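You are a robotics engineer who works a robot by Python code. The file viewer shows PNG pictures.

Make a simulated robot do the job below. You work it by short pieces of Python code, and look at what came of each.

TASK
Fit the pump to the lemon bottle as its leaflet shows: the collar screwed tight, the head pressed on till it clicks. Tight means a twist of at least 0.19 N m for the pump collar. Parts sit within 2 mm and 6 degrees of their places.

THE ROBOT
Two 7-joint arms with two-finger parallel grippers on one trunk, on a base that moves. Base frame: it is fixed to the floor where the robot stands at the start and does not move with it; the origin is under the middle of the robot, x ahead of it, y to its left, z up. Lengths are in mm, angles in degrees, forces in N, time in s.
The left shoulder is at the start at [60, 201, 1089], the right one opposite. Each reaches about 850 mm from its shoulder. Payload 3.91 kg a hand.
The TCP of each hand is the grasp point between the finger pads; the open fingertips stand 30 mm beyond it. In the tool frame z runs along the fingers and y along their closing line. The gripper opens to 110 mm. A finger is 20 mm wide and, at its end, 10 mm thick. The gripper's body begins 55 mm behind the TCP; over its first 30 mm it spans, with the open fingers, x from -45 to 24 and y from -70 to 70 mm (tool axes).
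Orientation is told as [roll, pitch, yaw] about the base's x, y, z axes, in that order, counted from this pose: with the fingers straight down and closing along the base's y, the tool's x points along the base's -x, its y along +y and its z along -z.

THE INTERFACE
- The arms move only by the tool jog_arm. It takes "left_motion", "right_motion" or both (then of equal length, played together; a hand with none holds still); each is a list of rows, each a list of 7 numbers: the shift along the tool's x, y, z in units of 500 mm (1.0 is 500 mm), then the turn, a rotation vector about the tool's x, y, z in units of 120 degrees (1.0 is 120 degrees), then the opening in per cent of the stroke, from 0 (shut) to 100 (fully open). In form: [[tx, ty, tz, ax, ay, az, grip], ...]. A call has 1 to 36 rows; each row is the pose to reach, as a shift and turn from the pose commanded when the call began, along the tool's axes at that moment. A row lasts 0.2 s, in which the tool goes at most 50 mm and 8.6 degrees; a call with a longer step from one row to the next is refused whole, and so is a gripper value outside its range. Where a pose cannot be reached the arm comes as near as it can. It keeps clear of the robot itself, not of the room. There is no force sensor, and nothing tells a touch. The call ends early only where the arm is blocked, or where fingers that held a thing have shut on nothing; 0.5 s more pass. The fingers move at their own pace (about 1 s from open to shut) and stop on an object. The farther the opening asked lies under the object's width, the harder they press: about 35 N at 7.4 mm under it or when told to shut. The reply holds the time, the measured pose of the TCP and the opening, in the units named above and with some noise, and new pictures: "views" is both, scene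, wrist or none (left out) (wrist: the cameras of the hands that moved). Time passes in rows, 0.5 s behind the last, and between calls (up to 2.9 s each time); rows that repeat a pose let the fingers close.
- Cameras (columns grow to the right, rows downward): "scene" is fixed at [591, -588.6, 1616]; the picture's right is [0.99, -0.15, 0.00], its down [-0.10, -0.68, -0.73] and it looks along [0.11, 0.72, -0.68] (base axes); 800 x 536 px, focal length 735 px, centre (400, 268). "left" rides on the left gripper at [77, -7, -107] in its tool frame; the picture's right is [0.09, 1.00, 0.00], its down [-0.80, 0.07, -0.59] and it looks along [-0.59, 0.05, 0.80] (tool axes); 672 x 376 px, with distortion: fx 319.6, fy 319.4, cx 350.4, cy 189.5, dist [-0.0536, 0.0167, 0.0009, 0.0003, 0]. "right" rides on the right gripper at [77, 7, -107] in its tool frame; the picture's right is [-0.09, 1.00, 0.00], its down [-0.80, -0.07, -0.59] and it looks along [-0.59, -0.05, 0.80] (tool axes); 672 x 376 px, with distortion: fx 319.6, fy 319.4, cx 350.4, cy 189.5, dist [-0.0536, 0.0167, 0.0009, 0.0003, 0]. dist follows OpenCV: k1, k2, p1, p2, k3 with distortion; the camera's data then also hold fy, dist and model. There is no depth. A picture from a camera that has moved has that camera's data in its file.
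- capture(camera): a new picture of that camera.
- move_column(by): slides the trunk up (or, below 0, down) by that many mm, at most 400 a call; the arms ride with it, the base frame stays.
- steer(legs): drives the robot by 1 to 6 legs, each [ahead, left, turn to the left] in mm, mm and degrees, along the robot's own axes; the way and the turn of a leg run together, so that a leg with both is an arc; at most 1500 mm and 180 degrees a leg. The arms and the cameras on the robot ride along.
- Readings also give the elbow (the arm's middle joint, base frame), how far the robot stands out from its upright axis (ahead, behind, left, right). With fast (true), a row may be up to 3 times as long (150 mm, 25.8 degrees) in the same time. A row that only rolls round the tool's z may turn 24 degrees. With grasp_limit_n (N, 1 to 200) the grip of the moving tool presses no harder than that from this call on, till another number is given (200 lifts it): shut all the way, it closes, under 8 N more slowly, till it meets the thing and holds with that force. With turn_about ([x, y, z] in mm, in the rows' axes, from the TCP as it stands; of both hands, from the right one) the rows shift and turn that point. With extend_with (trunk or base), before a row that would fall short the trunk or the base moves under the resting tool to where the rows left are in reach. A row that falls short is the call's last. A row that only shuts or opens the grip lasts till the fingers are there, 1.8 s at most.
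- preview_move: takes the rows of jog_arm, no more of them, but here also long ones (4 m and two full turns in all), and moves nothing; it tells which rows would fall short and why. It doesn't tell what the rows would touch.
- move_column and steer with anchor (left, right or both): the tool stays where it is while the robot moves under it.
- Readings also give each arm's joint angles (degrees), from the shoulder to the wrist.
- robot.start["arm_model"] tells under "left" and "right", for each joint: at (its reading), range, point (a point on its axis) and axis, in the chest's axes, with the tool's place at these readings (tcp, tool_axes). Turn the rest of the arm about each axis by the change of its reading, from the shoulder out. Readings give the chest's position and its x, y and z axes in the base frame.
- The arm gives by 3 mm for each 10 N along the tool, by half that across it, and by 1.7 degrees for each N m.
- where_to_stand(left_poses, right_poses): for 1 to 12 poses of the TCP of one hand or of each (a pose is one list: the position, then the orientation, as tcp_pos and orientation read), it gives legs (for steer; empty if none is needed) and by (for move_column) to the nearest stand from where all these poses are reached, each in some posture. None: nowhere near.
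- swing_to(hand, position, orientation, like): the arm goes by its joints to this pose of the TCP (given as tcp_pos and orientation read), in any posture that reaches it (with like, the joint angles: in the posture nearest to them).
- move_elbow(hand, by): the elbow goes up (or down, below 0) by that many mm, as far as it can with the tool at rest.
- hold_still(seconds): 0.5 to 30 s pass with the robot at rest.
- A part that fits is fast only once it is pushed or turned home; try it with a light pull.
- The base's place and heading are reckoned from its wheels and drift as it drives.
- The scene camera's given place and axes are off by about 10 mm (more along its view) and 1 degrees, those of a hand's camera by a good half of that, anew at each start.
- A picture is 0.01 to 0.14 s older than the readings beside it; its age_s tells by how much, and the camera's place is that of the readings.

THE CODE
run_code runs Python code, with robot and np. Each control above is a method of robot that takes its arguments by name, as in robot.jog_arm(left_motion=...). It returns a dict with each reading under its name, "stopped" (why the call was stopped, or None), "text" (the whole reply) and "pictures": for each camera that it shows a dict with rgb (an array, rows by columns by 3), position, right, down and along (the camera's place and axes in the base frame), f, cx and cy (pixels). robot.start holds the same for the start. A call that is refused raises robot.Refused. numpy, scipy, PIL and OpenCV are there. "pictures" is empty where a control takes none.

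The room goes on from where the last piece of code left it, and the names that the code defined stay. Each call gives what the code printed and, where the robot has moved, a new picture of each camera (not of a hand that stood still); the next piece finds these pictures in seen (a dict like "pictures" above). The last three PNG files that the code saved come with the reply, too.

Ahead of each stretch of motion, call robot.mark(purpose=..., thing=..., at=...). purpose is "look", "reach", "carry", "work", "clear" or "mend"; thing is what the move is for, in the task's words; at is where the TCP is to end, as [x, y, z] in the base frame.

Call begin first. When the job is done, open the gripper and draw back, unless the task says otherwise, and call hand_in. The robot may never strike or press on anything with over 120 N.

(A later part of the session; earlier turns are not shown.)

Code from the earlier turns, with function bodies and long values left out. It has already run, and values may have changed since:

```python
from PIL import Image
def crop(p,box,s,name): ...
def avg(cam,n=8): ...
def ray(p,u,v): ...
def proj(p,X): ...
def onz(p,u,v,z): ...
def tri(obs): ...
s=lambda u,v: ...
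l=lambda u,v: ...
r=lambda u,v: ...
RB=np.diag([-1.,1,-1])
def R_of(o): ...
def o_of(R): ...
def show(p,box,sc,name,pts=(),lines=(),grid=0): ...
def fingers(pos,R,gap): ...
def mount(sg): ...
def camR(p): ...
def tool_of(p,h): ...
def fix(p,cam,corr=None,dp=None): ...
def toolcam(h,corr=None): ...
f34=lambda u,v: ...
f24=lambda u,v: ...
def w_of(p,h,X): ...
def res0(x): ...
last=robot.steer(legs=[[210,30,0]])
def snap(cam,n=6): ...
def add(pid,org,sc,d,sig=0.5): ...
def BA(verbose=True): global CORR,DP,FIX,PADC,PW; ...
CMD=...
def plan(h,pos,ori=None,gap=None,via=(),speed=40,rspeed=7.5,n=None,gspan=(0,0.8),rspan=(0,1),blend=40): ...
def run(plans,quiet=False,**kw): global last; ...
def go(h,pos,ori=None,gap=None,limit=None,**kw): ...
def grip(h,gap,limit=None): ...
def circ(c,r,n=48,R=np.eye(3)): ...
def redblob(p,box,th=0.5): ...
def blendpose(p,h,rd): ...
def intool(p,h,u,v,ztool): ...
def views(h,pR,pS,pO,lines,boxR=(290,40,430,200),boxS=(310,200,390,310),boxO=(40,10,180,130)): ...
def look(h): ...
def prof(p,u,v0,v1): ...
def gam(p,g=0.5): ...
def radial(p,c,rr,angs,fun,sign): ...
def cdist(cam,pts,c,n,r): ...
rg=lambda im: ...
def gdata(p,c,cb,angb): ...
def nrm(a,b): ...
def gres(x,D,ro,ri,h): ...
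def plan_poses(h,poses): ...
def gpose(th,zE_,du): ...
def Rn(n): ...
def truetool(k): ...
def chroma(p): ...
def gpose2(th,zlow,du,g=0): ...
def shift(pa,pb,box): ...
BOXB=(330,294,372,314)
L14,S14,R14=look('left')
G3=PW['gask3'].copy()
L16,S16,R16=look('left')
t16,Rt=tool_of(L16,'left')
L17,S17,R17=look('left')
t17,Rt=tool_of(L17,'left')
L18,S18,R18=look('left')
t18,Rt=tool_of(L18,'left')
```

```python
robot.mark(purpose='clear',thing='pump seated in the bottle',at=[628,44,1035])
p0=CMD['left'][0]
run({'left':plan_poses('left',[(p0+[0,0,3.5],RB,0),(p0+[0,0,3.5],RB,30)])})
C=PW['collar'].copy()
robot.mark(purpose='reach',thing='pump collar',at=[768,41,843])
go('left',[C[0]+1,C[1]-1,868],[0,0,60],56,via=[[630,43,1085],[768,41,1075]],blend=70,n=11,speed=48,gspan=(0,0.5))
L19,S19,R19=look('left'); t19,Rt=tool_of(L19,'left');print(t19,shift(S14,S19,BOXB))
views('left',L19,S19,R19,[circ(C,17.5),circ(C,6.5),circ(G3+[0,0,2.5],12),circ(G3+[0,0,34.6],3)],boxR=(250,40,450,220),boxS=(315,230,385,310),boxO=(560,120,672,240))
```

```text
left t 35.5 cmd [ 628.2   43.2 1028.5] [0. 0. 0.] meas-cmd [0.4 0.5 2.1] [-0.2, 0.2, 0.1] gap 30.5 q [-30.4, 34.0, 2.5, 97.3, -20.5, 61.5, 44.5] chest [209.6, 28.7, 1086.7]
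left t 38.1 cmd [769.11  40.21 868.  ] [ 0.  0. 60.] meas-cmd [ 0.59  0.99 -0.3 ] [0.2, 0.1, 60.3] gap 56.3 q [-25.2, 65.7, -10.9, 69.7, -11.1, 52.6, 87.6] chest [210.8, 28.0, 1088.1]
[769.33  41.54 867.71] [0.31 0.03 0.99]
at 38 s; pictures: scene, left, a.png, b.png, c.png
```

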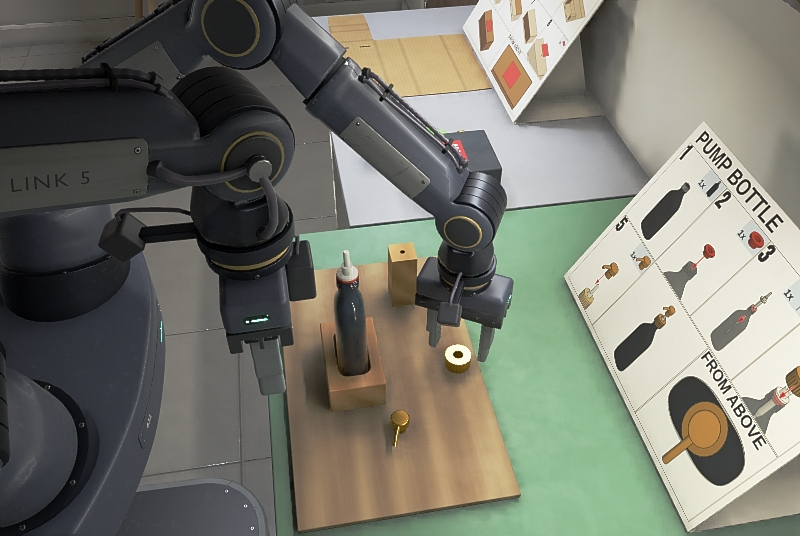

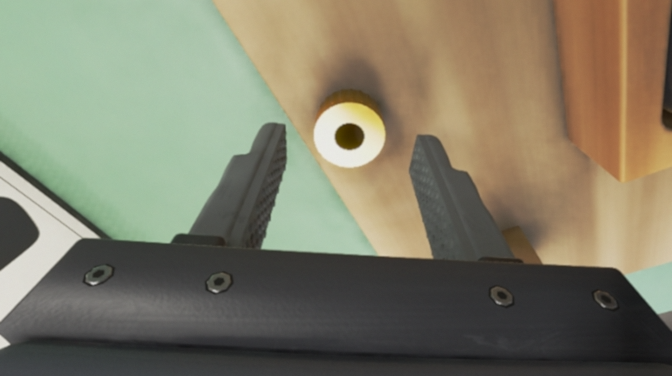

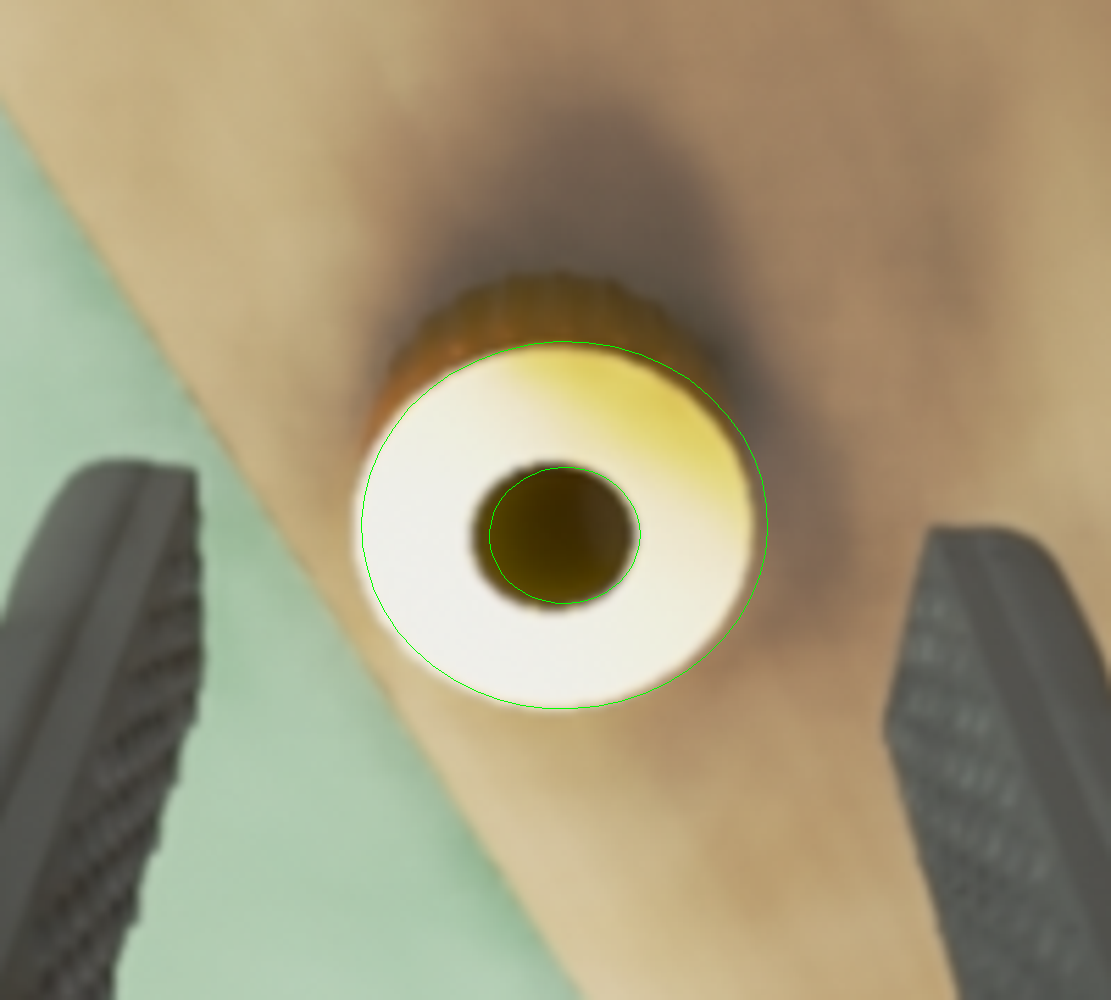

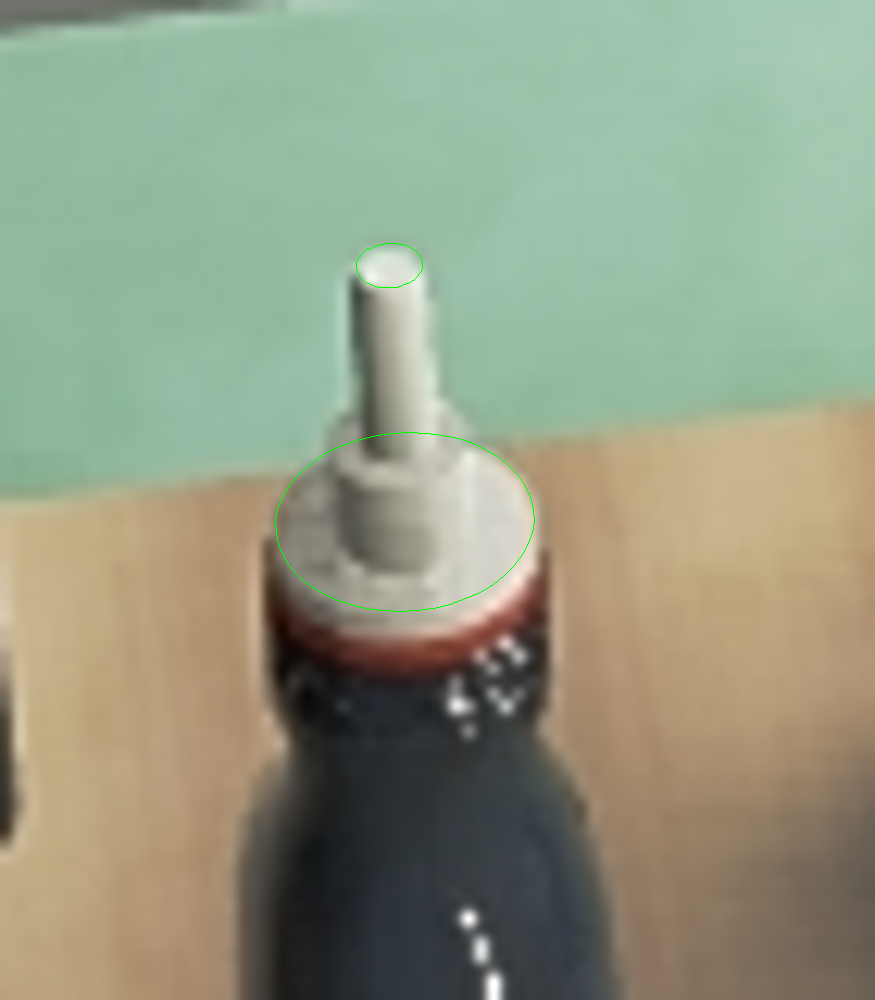

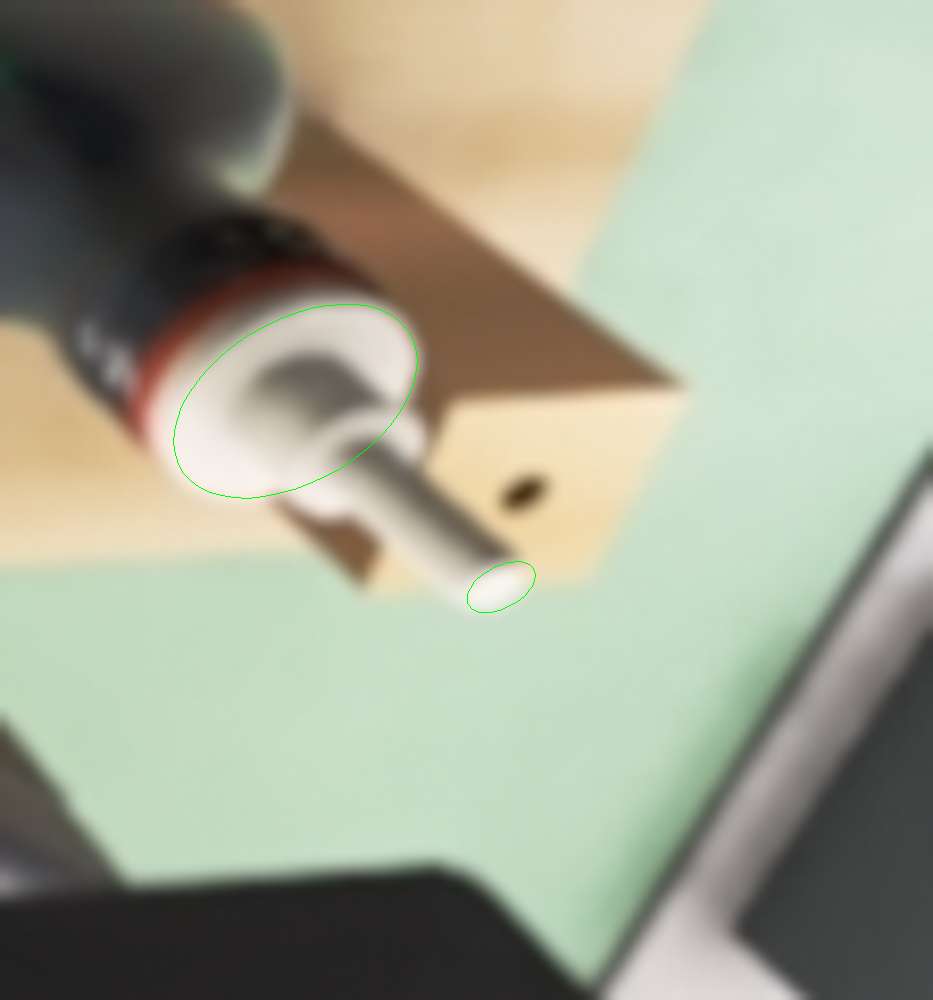

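```python
X=intool(None,'left',349.7,136.5,t19[2]-C[2]); d=Rt@X; print(X,d)
robot.mark(purpose='reach',thing='pump collar',at=[768.5,41,842])
go('left',CMD['left'][0]+[d[0],d[1],d[2]+14],gap=44,n=2)
grip('left',0,limit=35)
L20,S20,R20=look('left'); t20,Rt=tool_of(L20,'left');print(t20)
TL=toolcam('left')
show(L20,(270,90,430,230),7,'a.png',lines=[proj(TL,L) for L in (circ([0,0,14],17.3),circ([0,0,14],7),circ([0,0,34.6],17.3))])
show(S20,(420,310,500,390),10,'b.png')
```

```text
[ 0.9  -0.22 39.89] [ -0.39  -0.81 -39.89]
left t 39.1 cmd [768.72  39.4  842.11] [ 0.  0. 60.] meas-cmd [-0.22  0.9   1.09] [0.0, -0.1, 60.4] gap 43.9 q [-24.7, 68.5, -11.3, 69.6, -11.2, 49.7, 87.9] chest [210.6, 28.1, 1088.1]
left t 40.1 cmd [768.72  39.4  842.11] [ 0.  0. 60.] meas-cmd [0.18 0.4  0.69] [0.1, -0.1, 60.4] gap 32.3 q [-24.7, 68.5, -11.3, 69.4, -11.1, 49.9, 87.8] chest [210.7, 28.1, 1088.1]
[768.43  40.18 843.38]
at 40 s; pictures: scene, left, a.png, b.png
```

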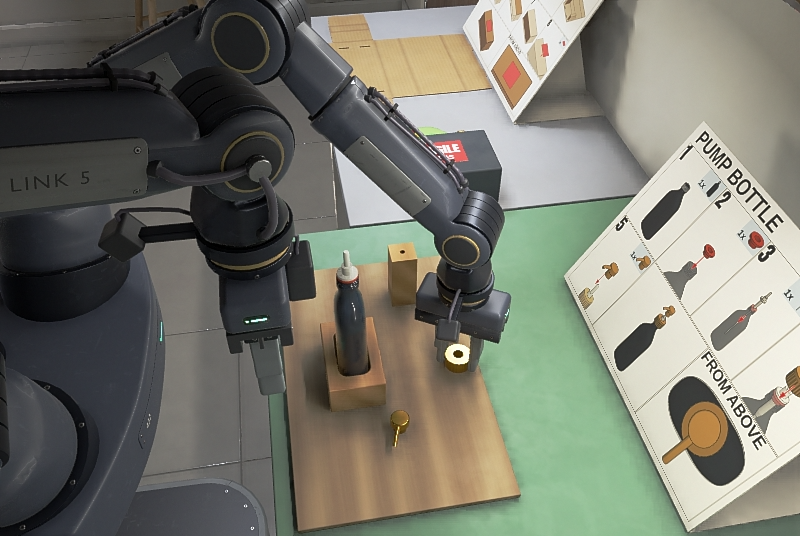

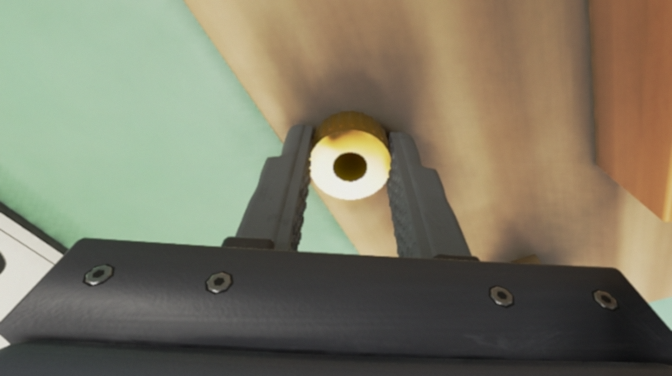

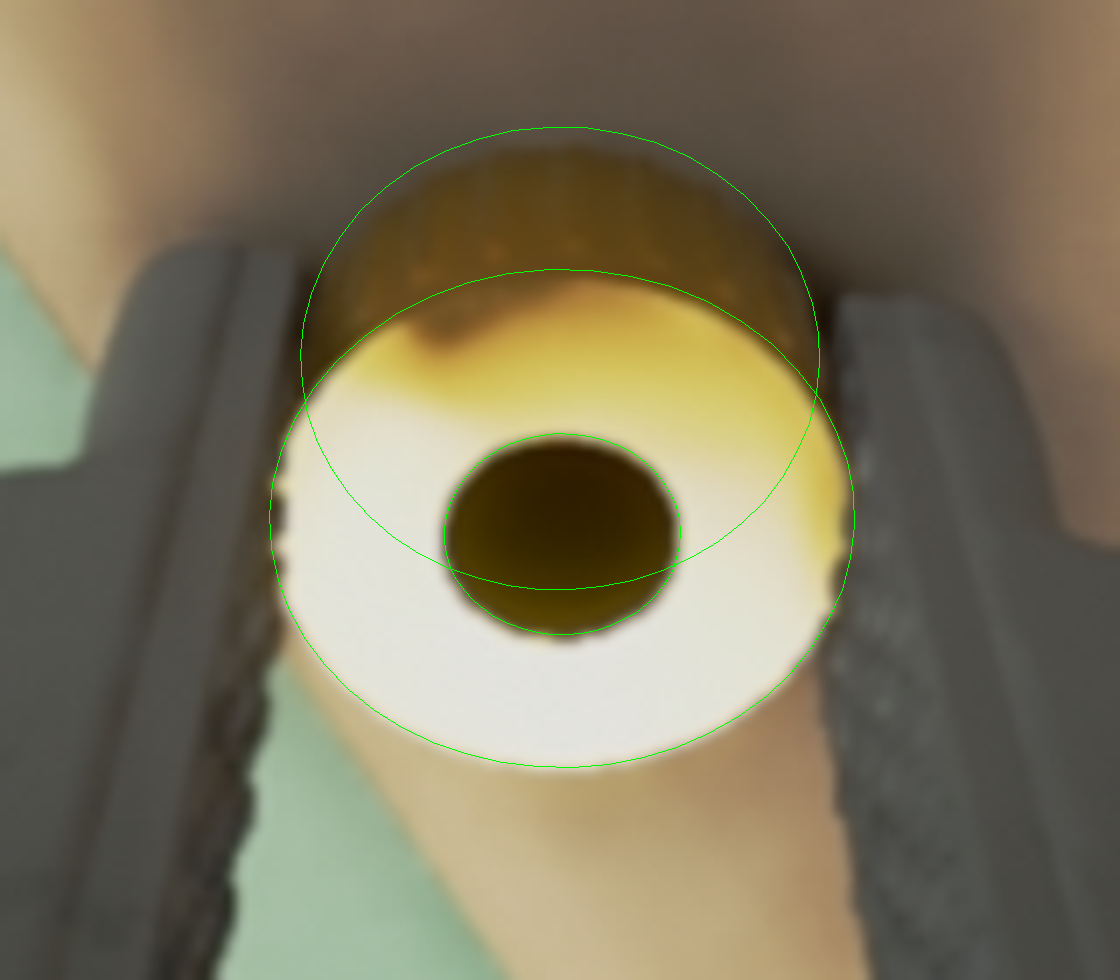

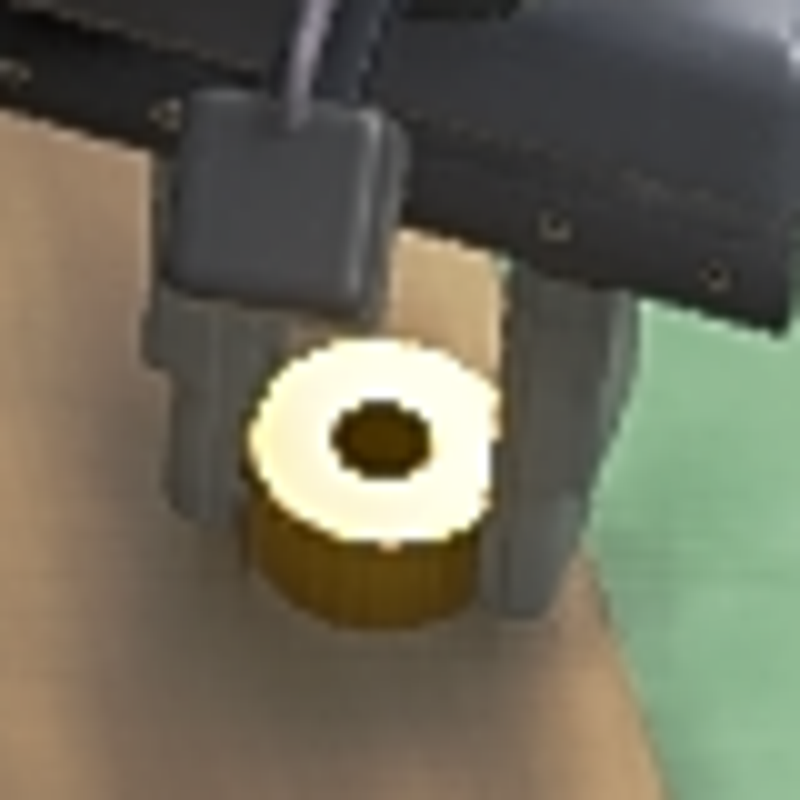

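```python
robot.mark(purpose='carry',thing='pump collar onto the bottle neck',at=[627.7,44.3,1040])
pl=plan('left',[627.7,43.3,1066],[0,0,120],via=[[760,40,1100],[632,43,1092]],blend=75,n=11,rspan=(0,0.95))
pv=robot.preview_move(left_motion=pl[0])['text'];print(pv)
if 'every row' in pv: run({'left':pl})
print(last['text'])
L21,S21,R21=look('left'); t21,Rt=tool_of(L21,'left');print(t21,shift(S19,S21,BOXB))
PC=np.array([627.7,44.3,996.6])
views('left',L21,S21,R21,[circ(t21+Rt@[0,0,14.5],17),circ(t21+Rt@[0,0,33],17),circ(PC,12),circ(PC+[0,0,32.1],3)],boxR=(270,60,430,220),boxS=(305,190,395,310),boxO=(560,130,672,250))
```

```text
every row is in reach
left t 42.7 cmd [ 627.7   43.3 1066. ] [  0.   0. 120.] meas-cmd [0.1 1.1 2.2] [0.0, -0.1, 120.4] gap 32.3 q [-52.6, 33.5, -26.4, 94.2, -3.6, 65.1, 150.7] chest [210.7, 28.9, 1089.1]
time: 42.7
left_tcp_pos: [627.8, 44.4, 1068.2]
left_orientation: [0.0, -0.1, 120.4]
left_finger_gap: 32.3
left_joint angles: [-52.6, 33.5, -26.4, 94.2, -3.6, 65.1, 150.7]
left_elbow: [382.1, 188.5, 1404.5]
right_tcp_pos: [545.8, -161.0, 1119.9]
right_orientation: [0.1, 0.0, 3.1]
right_finger_gap: 42.1
right_joint angles: [-8.3, 0.3, 10.2, 112.0, -19.7, 75.1, 22.1]
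right_elbow: [272.5, -289.4, 1408.1]
left joints allow a turn about the tool's z of: [360.0, -70.0]
trunk travel left (down, up): [-533.0, 57.0]
robot x, y, heading: [205.9, 27.9, -0.0]
stands out: [487.0, 287.0, 298.0, 388.0]
chest position: [210.7, 28.9, 1089.1]
chest axes: [[1.0, 0.0028, -0.0013], [-0.0028, 1.0, 0.0006], [0.0013, -0.0006, 1.0]]
[ 627.6    43.86 1067.93] [-0.25 -0.06  0.99]
at 43 s; pictures: scene, left, a.png, b.png, c.png
```

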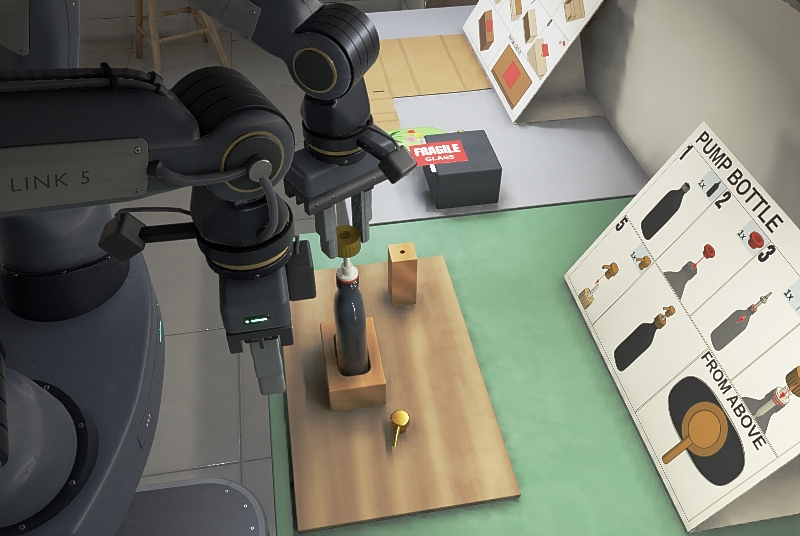

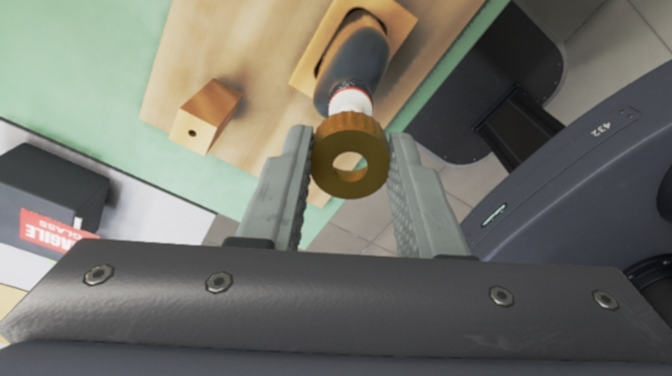

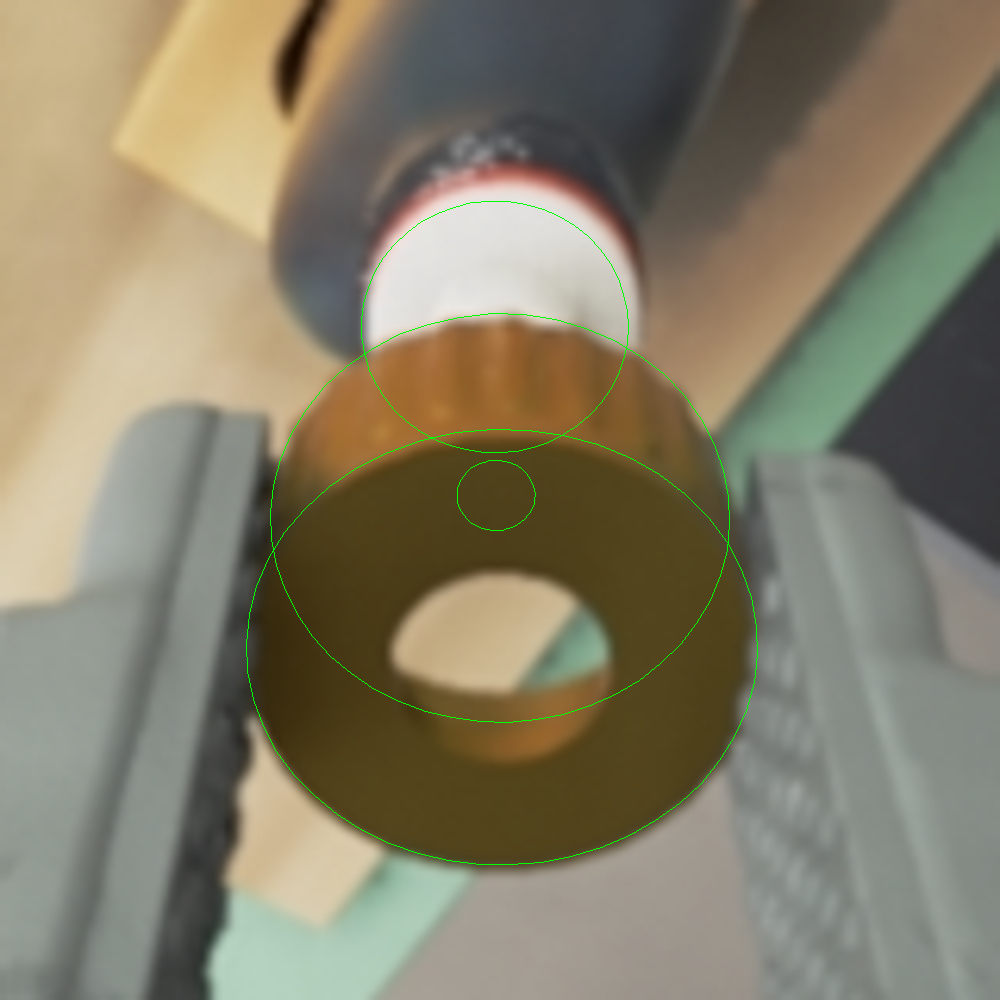

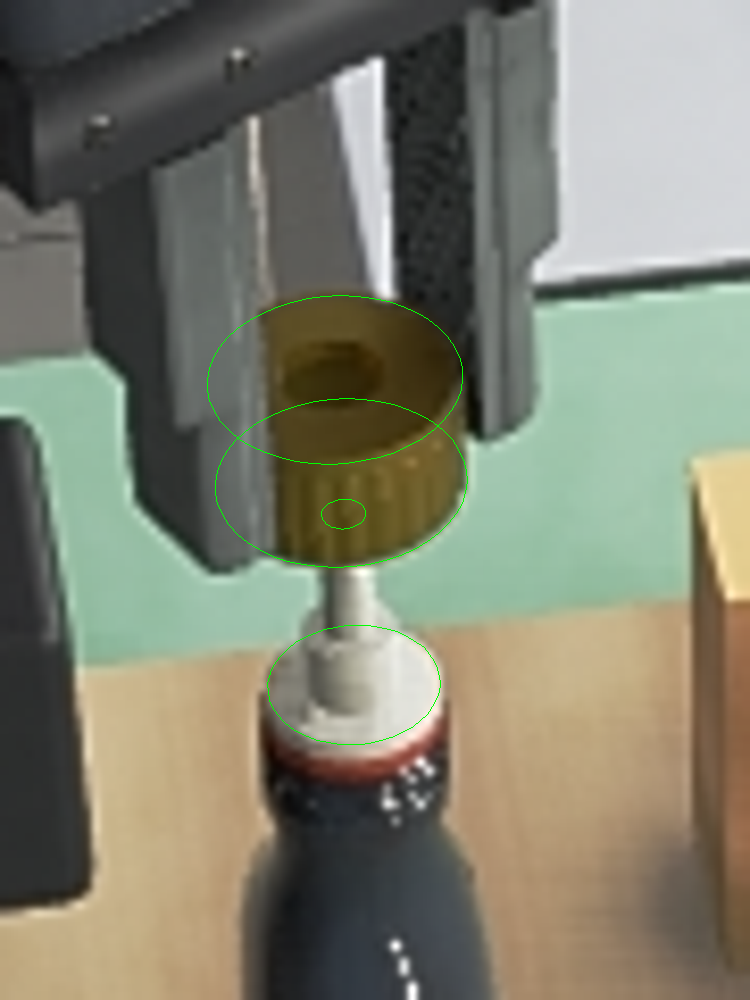

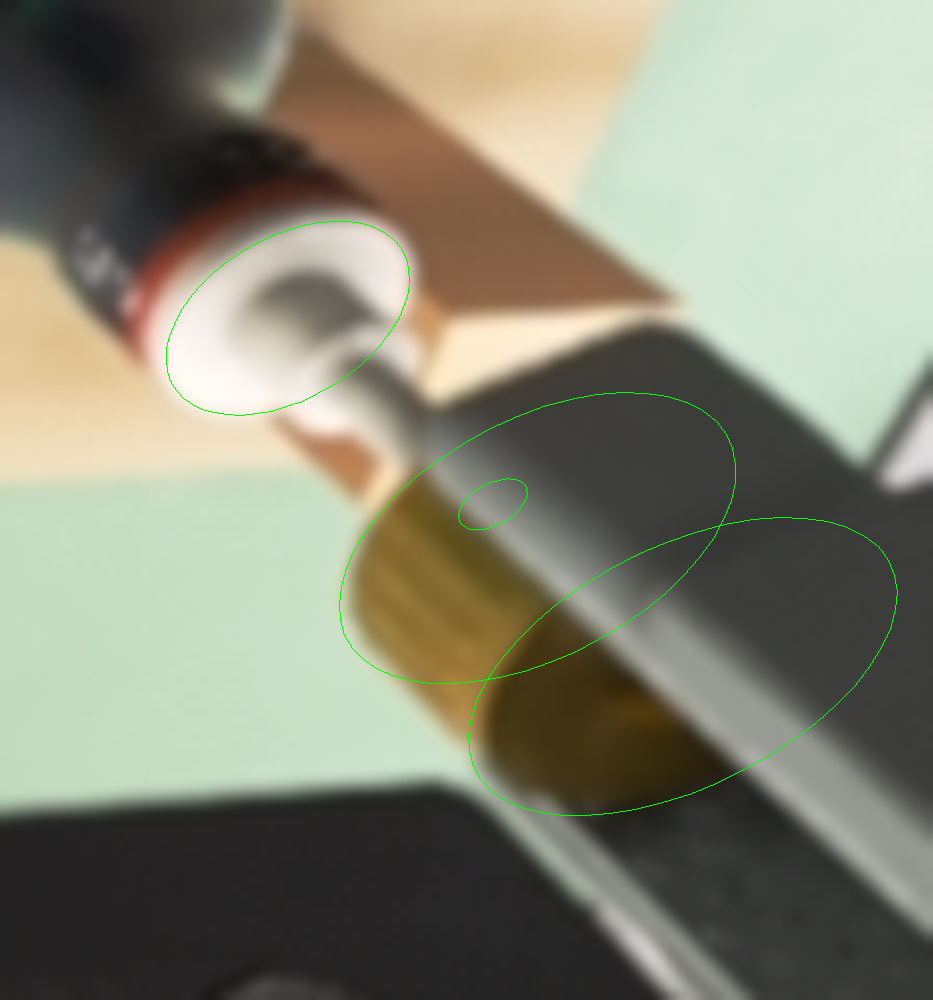

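```python
go('left',[628.0,42.5,1031],n=3)
L22,S22,R22=look('left'); t22,Rt=tool_of(L22,'left');print(t22,shift(S21,S22,BOXB),last['chest axes'])
views('left',gam(L22,.7),gam(S22,.7),R22,[circ(t22+Rt@[0,0,14.5],7),circ(PC+[0,0,32.1],3)],boxR=(280,80,420,220),boxS=(315,220,385,310),boxO=(560,130,672,250))
```

```text
left t 43.7 cmd [ 628.    42.5 1031. ] [  0.   0. 120.] meas-cmd [-1.4  1.4  2.3] [0.0, -0.1, 120.3] gap 32.3 q [-51.2, 36.4, -26.1, 97.1, -2.8, 59.2, 150.1] chest [210.9, 28.9, 1089.1]
[ 627.13   43.15 1032.89] [0.01 0.02 1.  ] [[1.0, 0.0028, -0.0014], [-0.0028, 1.0, 0.0007], [0.0014, -0.0007, 1.0]]
at 44 s; pictures: scene, left, a.png, b.png, c.png
```

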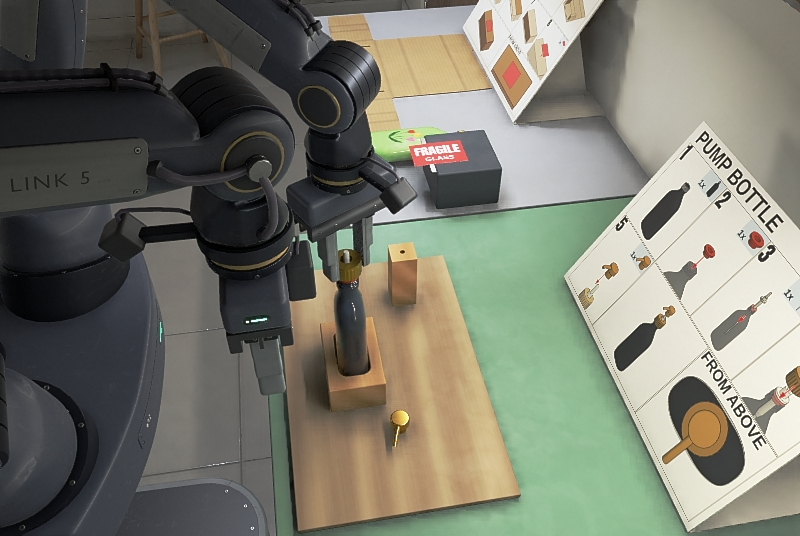

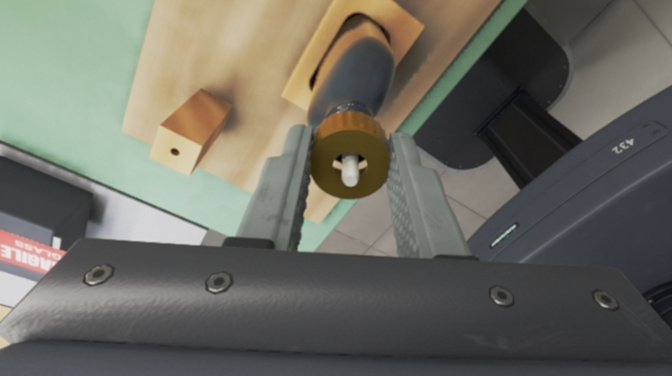

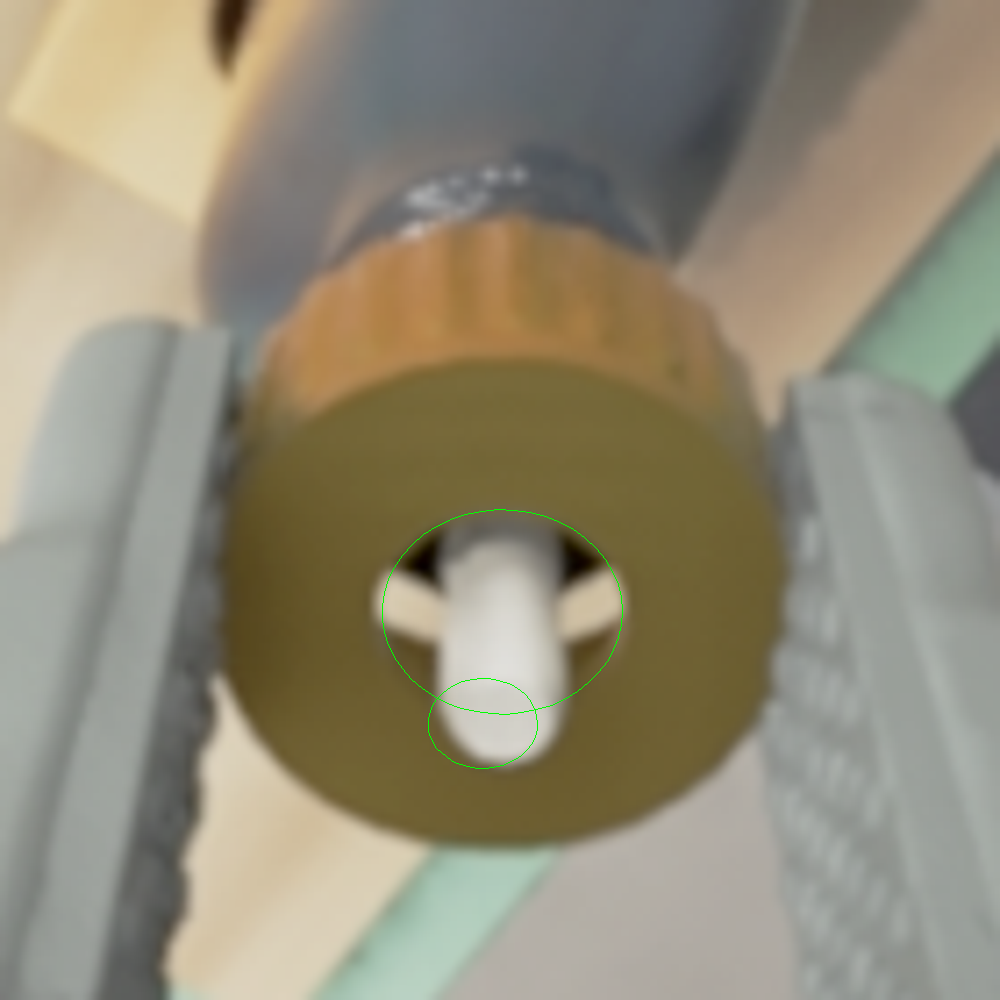

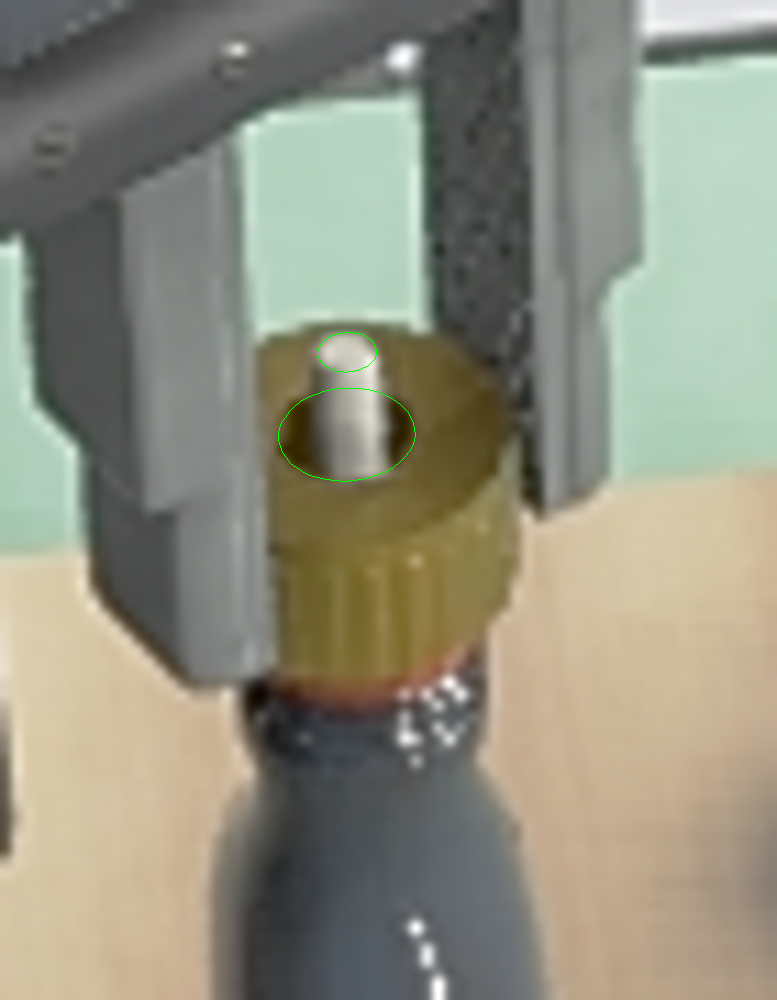

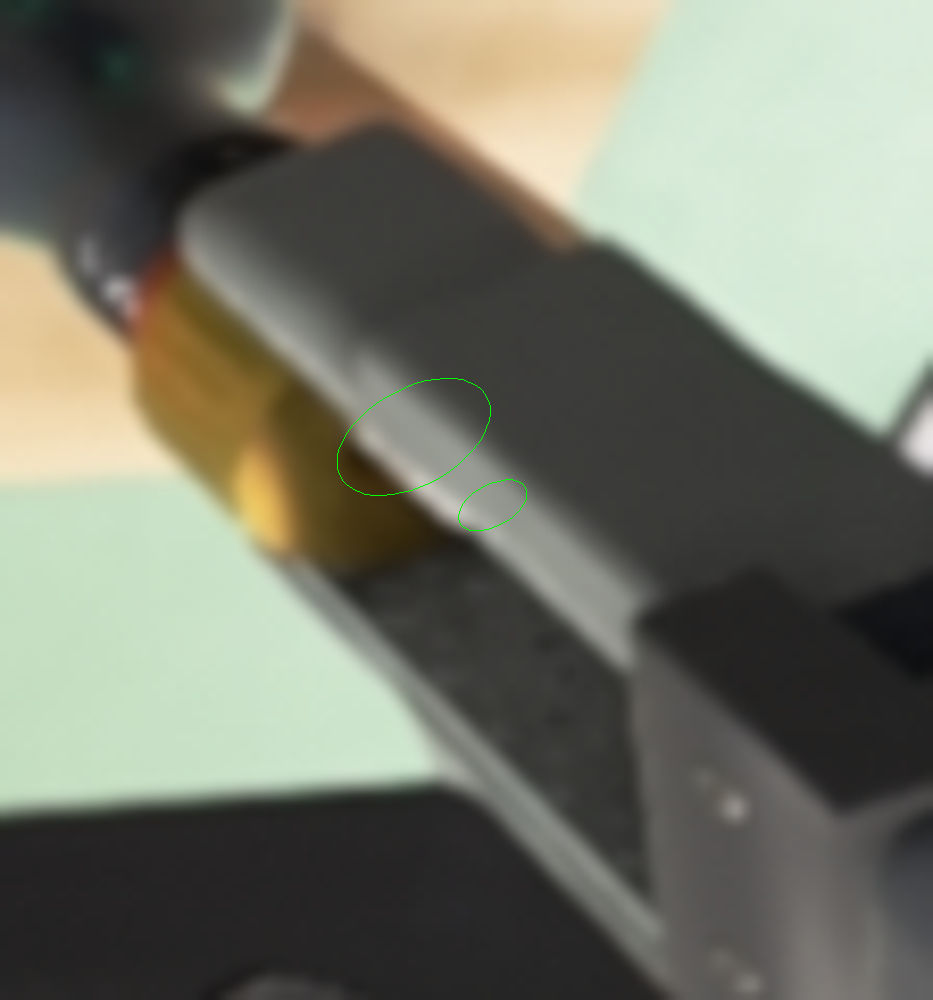

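```python
robot.mark(purpose='carry',thing='pump collar onto the bottle neck',at=[627.7,44,1021])
go('left',[628.2,42.4,1019],n=3)
L23,S23,R23=look('left'); t23,Rt=tool_of(L23,'left');print(t23,shift(S21,S23,BOXB),last['chest axes'])
views('left',gam(L23,.7),gam(S23,.7),R23,[circ(t23+Rt@[0,0,14.5],7),circ(PC+[0,0,32.1],3)],boxR=(280,80,420,220),boxS=(315,220,385,310),boxO=(560,130,672,250))
```

```text
left t 44.5 cmd [ 628.2   42.4 1019. ] [  0.   0. 120.] meas-cmd [-1.  -0.1  1.2] [0.0, -0.1, 120.3] gap 32.3 q [-50.6, 37.5, -25.9, 98.0, -2.5, 57.2, 149.8] chest [210.8, 28.9, 1089.2]
[ 627.9    42.63 1019.66] [ 0.02 -0.04  1.  ] [[1.0, 0.0028, -0.0014], [-0.0028, 1.0, 0.0006], [0.0014, -0.0006, 1.0]]
at 44 s; pictures: scene, left, a.png, b.png, c.png
```

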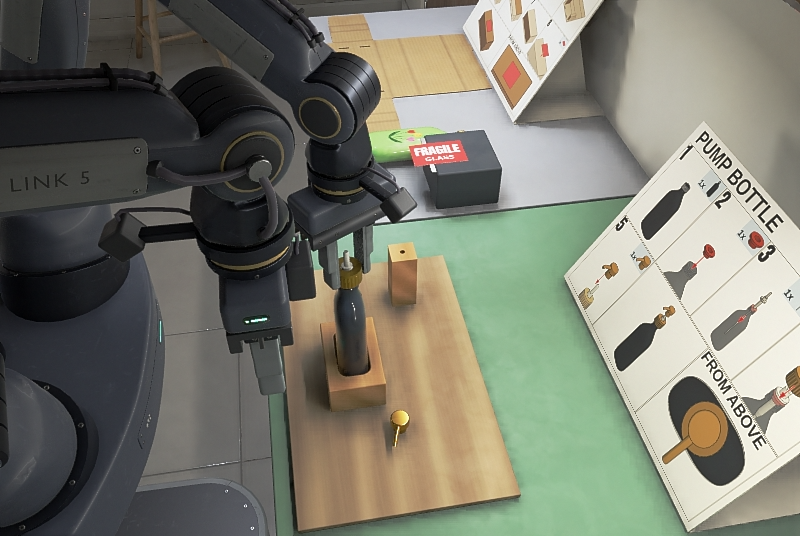

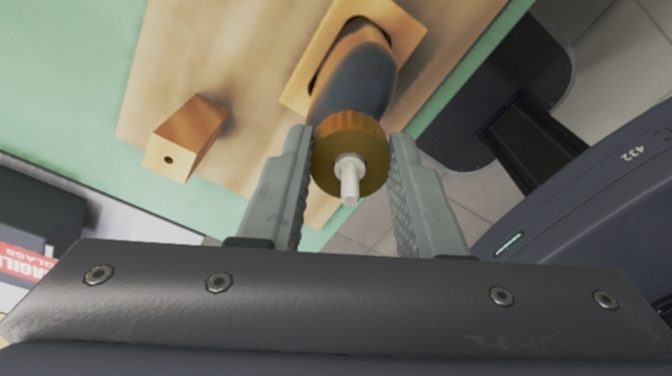

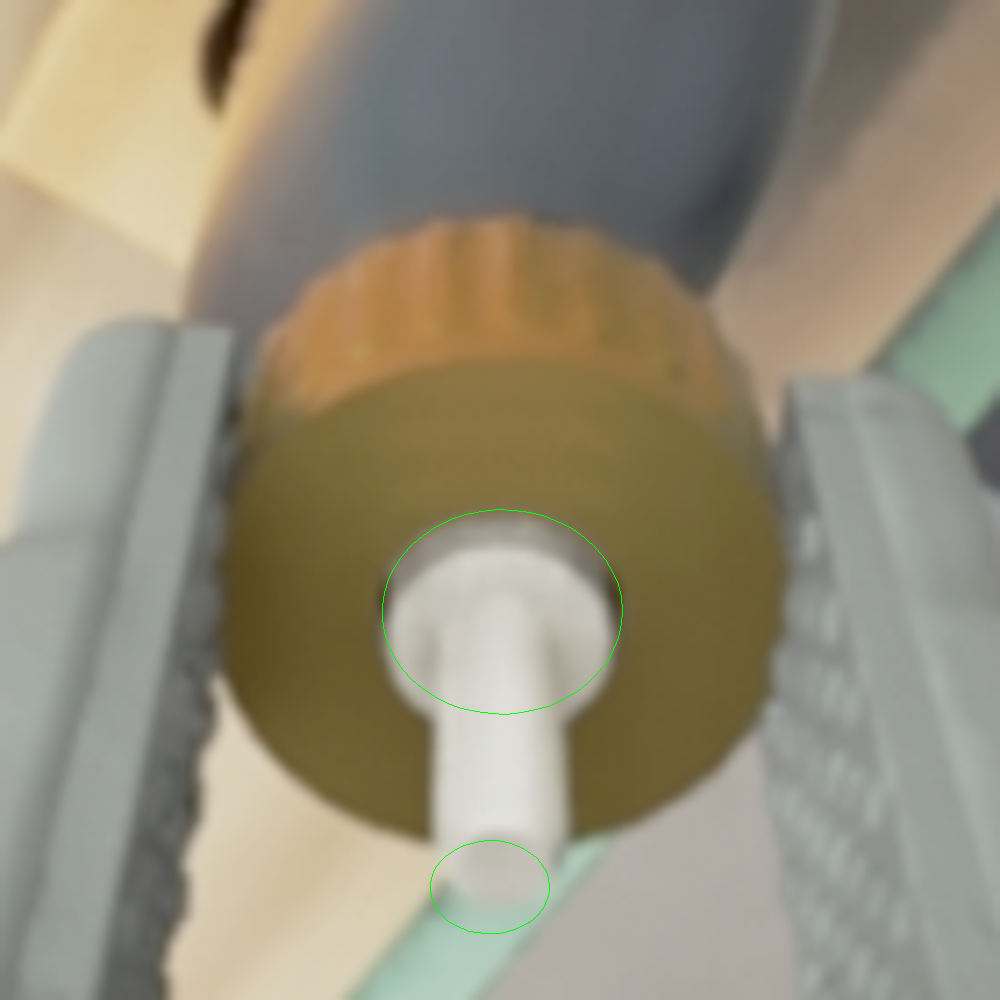

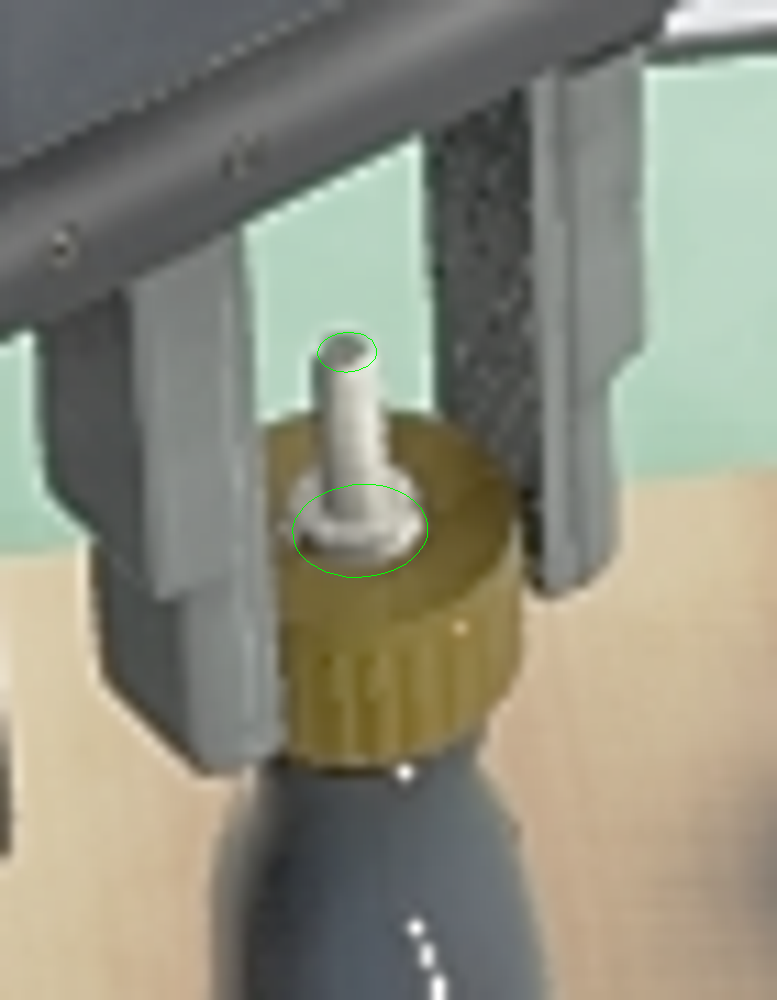

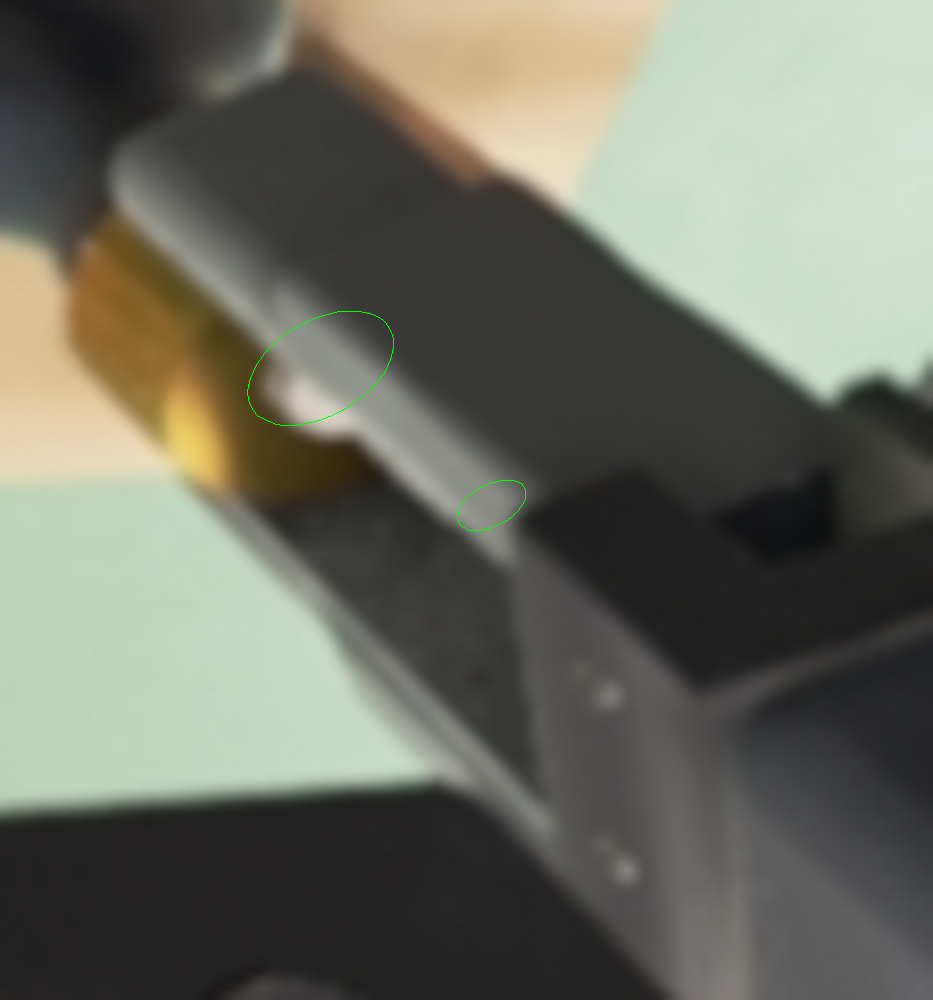

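```python
robot.mark(purpose='work',thing='screw the pump collar tight',at=[627.7,44,1014])
go('left',[628.2,42.4,1014.5],n=2)
def stemv(p):
    # shift of the stem's top in the hand picture, against L23
    return shift(L23,p,(343,188,358,209))
L24,S24,R24=look('left'); t24,Rt=tool_of(L24,'left');print(t24,shift(S21,S24,BOXB),last['chest axes'])
def pair(ps,box,sc,name,g=.7):
    w,h=int((box[2]-box[0])*sc),int((box[3]-box[1])*sc); im=Image.new('RGB',(w*len(ps),h))
    for i,p in enumerate(ps): im.paste(show(gam(p,g),box,sc,None),(w*i,0))
    im.save(name)
pair([L23,L24],(300,100,400,230),7.5,'a.png');pair([S23,S24],(315,230,385,310),11,'b.png')
```

```text
left t 45.1 cmd [ 628.2   42.4 1014.5] [  0.   0. 120.] meas-cmd [-0.7 -0.2  5.6] [0.1, -0.1, 120.3] gap 32.3 q [-50.5, 37.7, -25.9, 97.9, -2.4, 57.2, 149.7] chest [209.8, 28.3, 1088.8]
[ 628.16   42.59 1019.56] [0.04 0.11 1.  ] [[1.0, 0.0028, -0.0007], [-0.0028, 1.0, 0.0007], [0.0007, -0.0007, 1.0]]
at 45 s; pictures: scene, a.png, b.png
```

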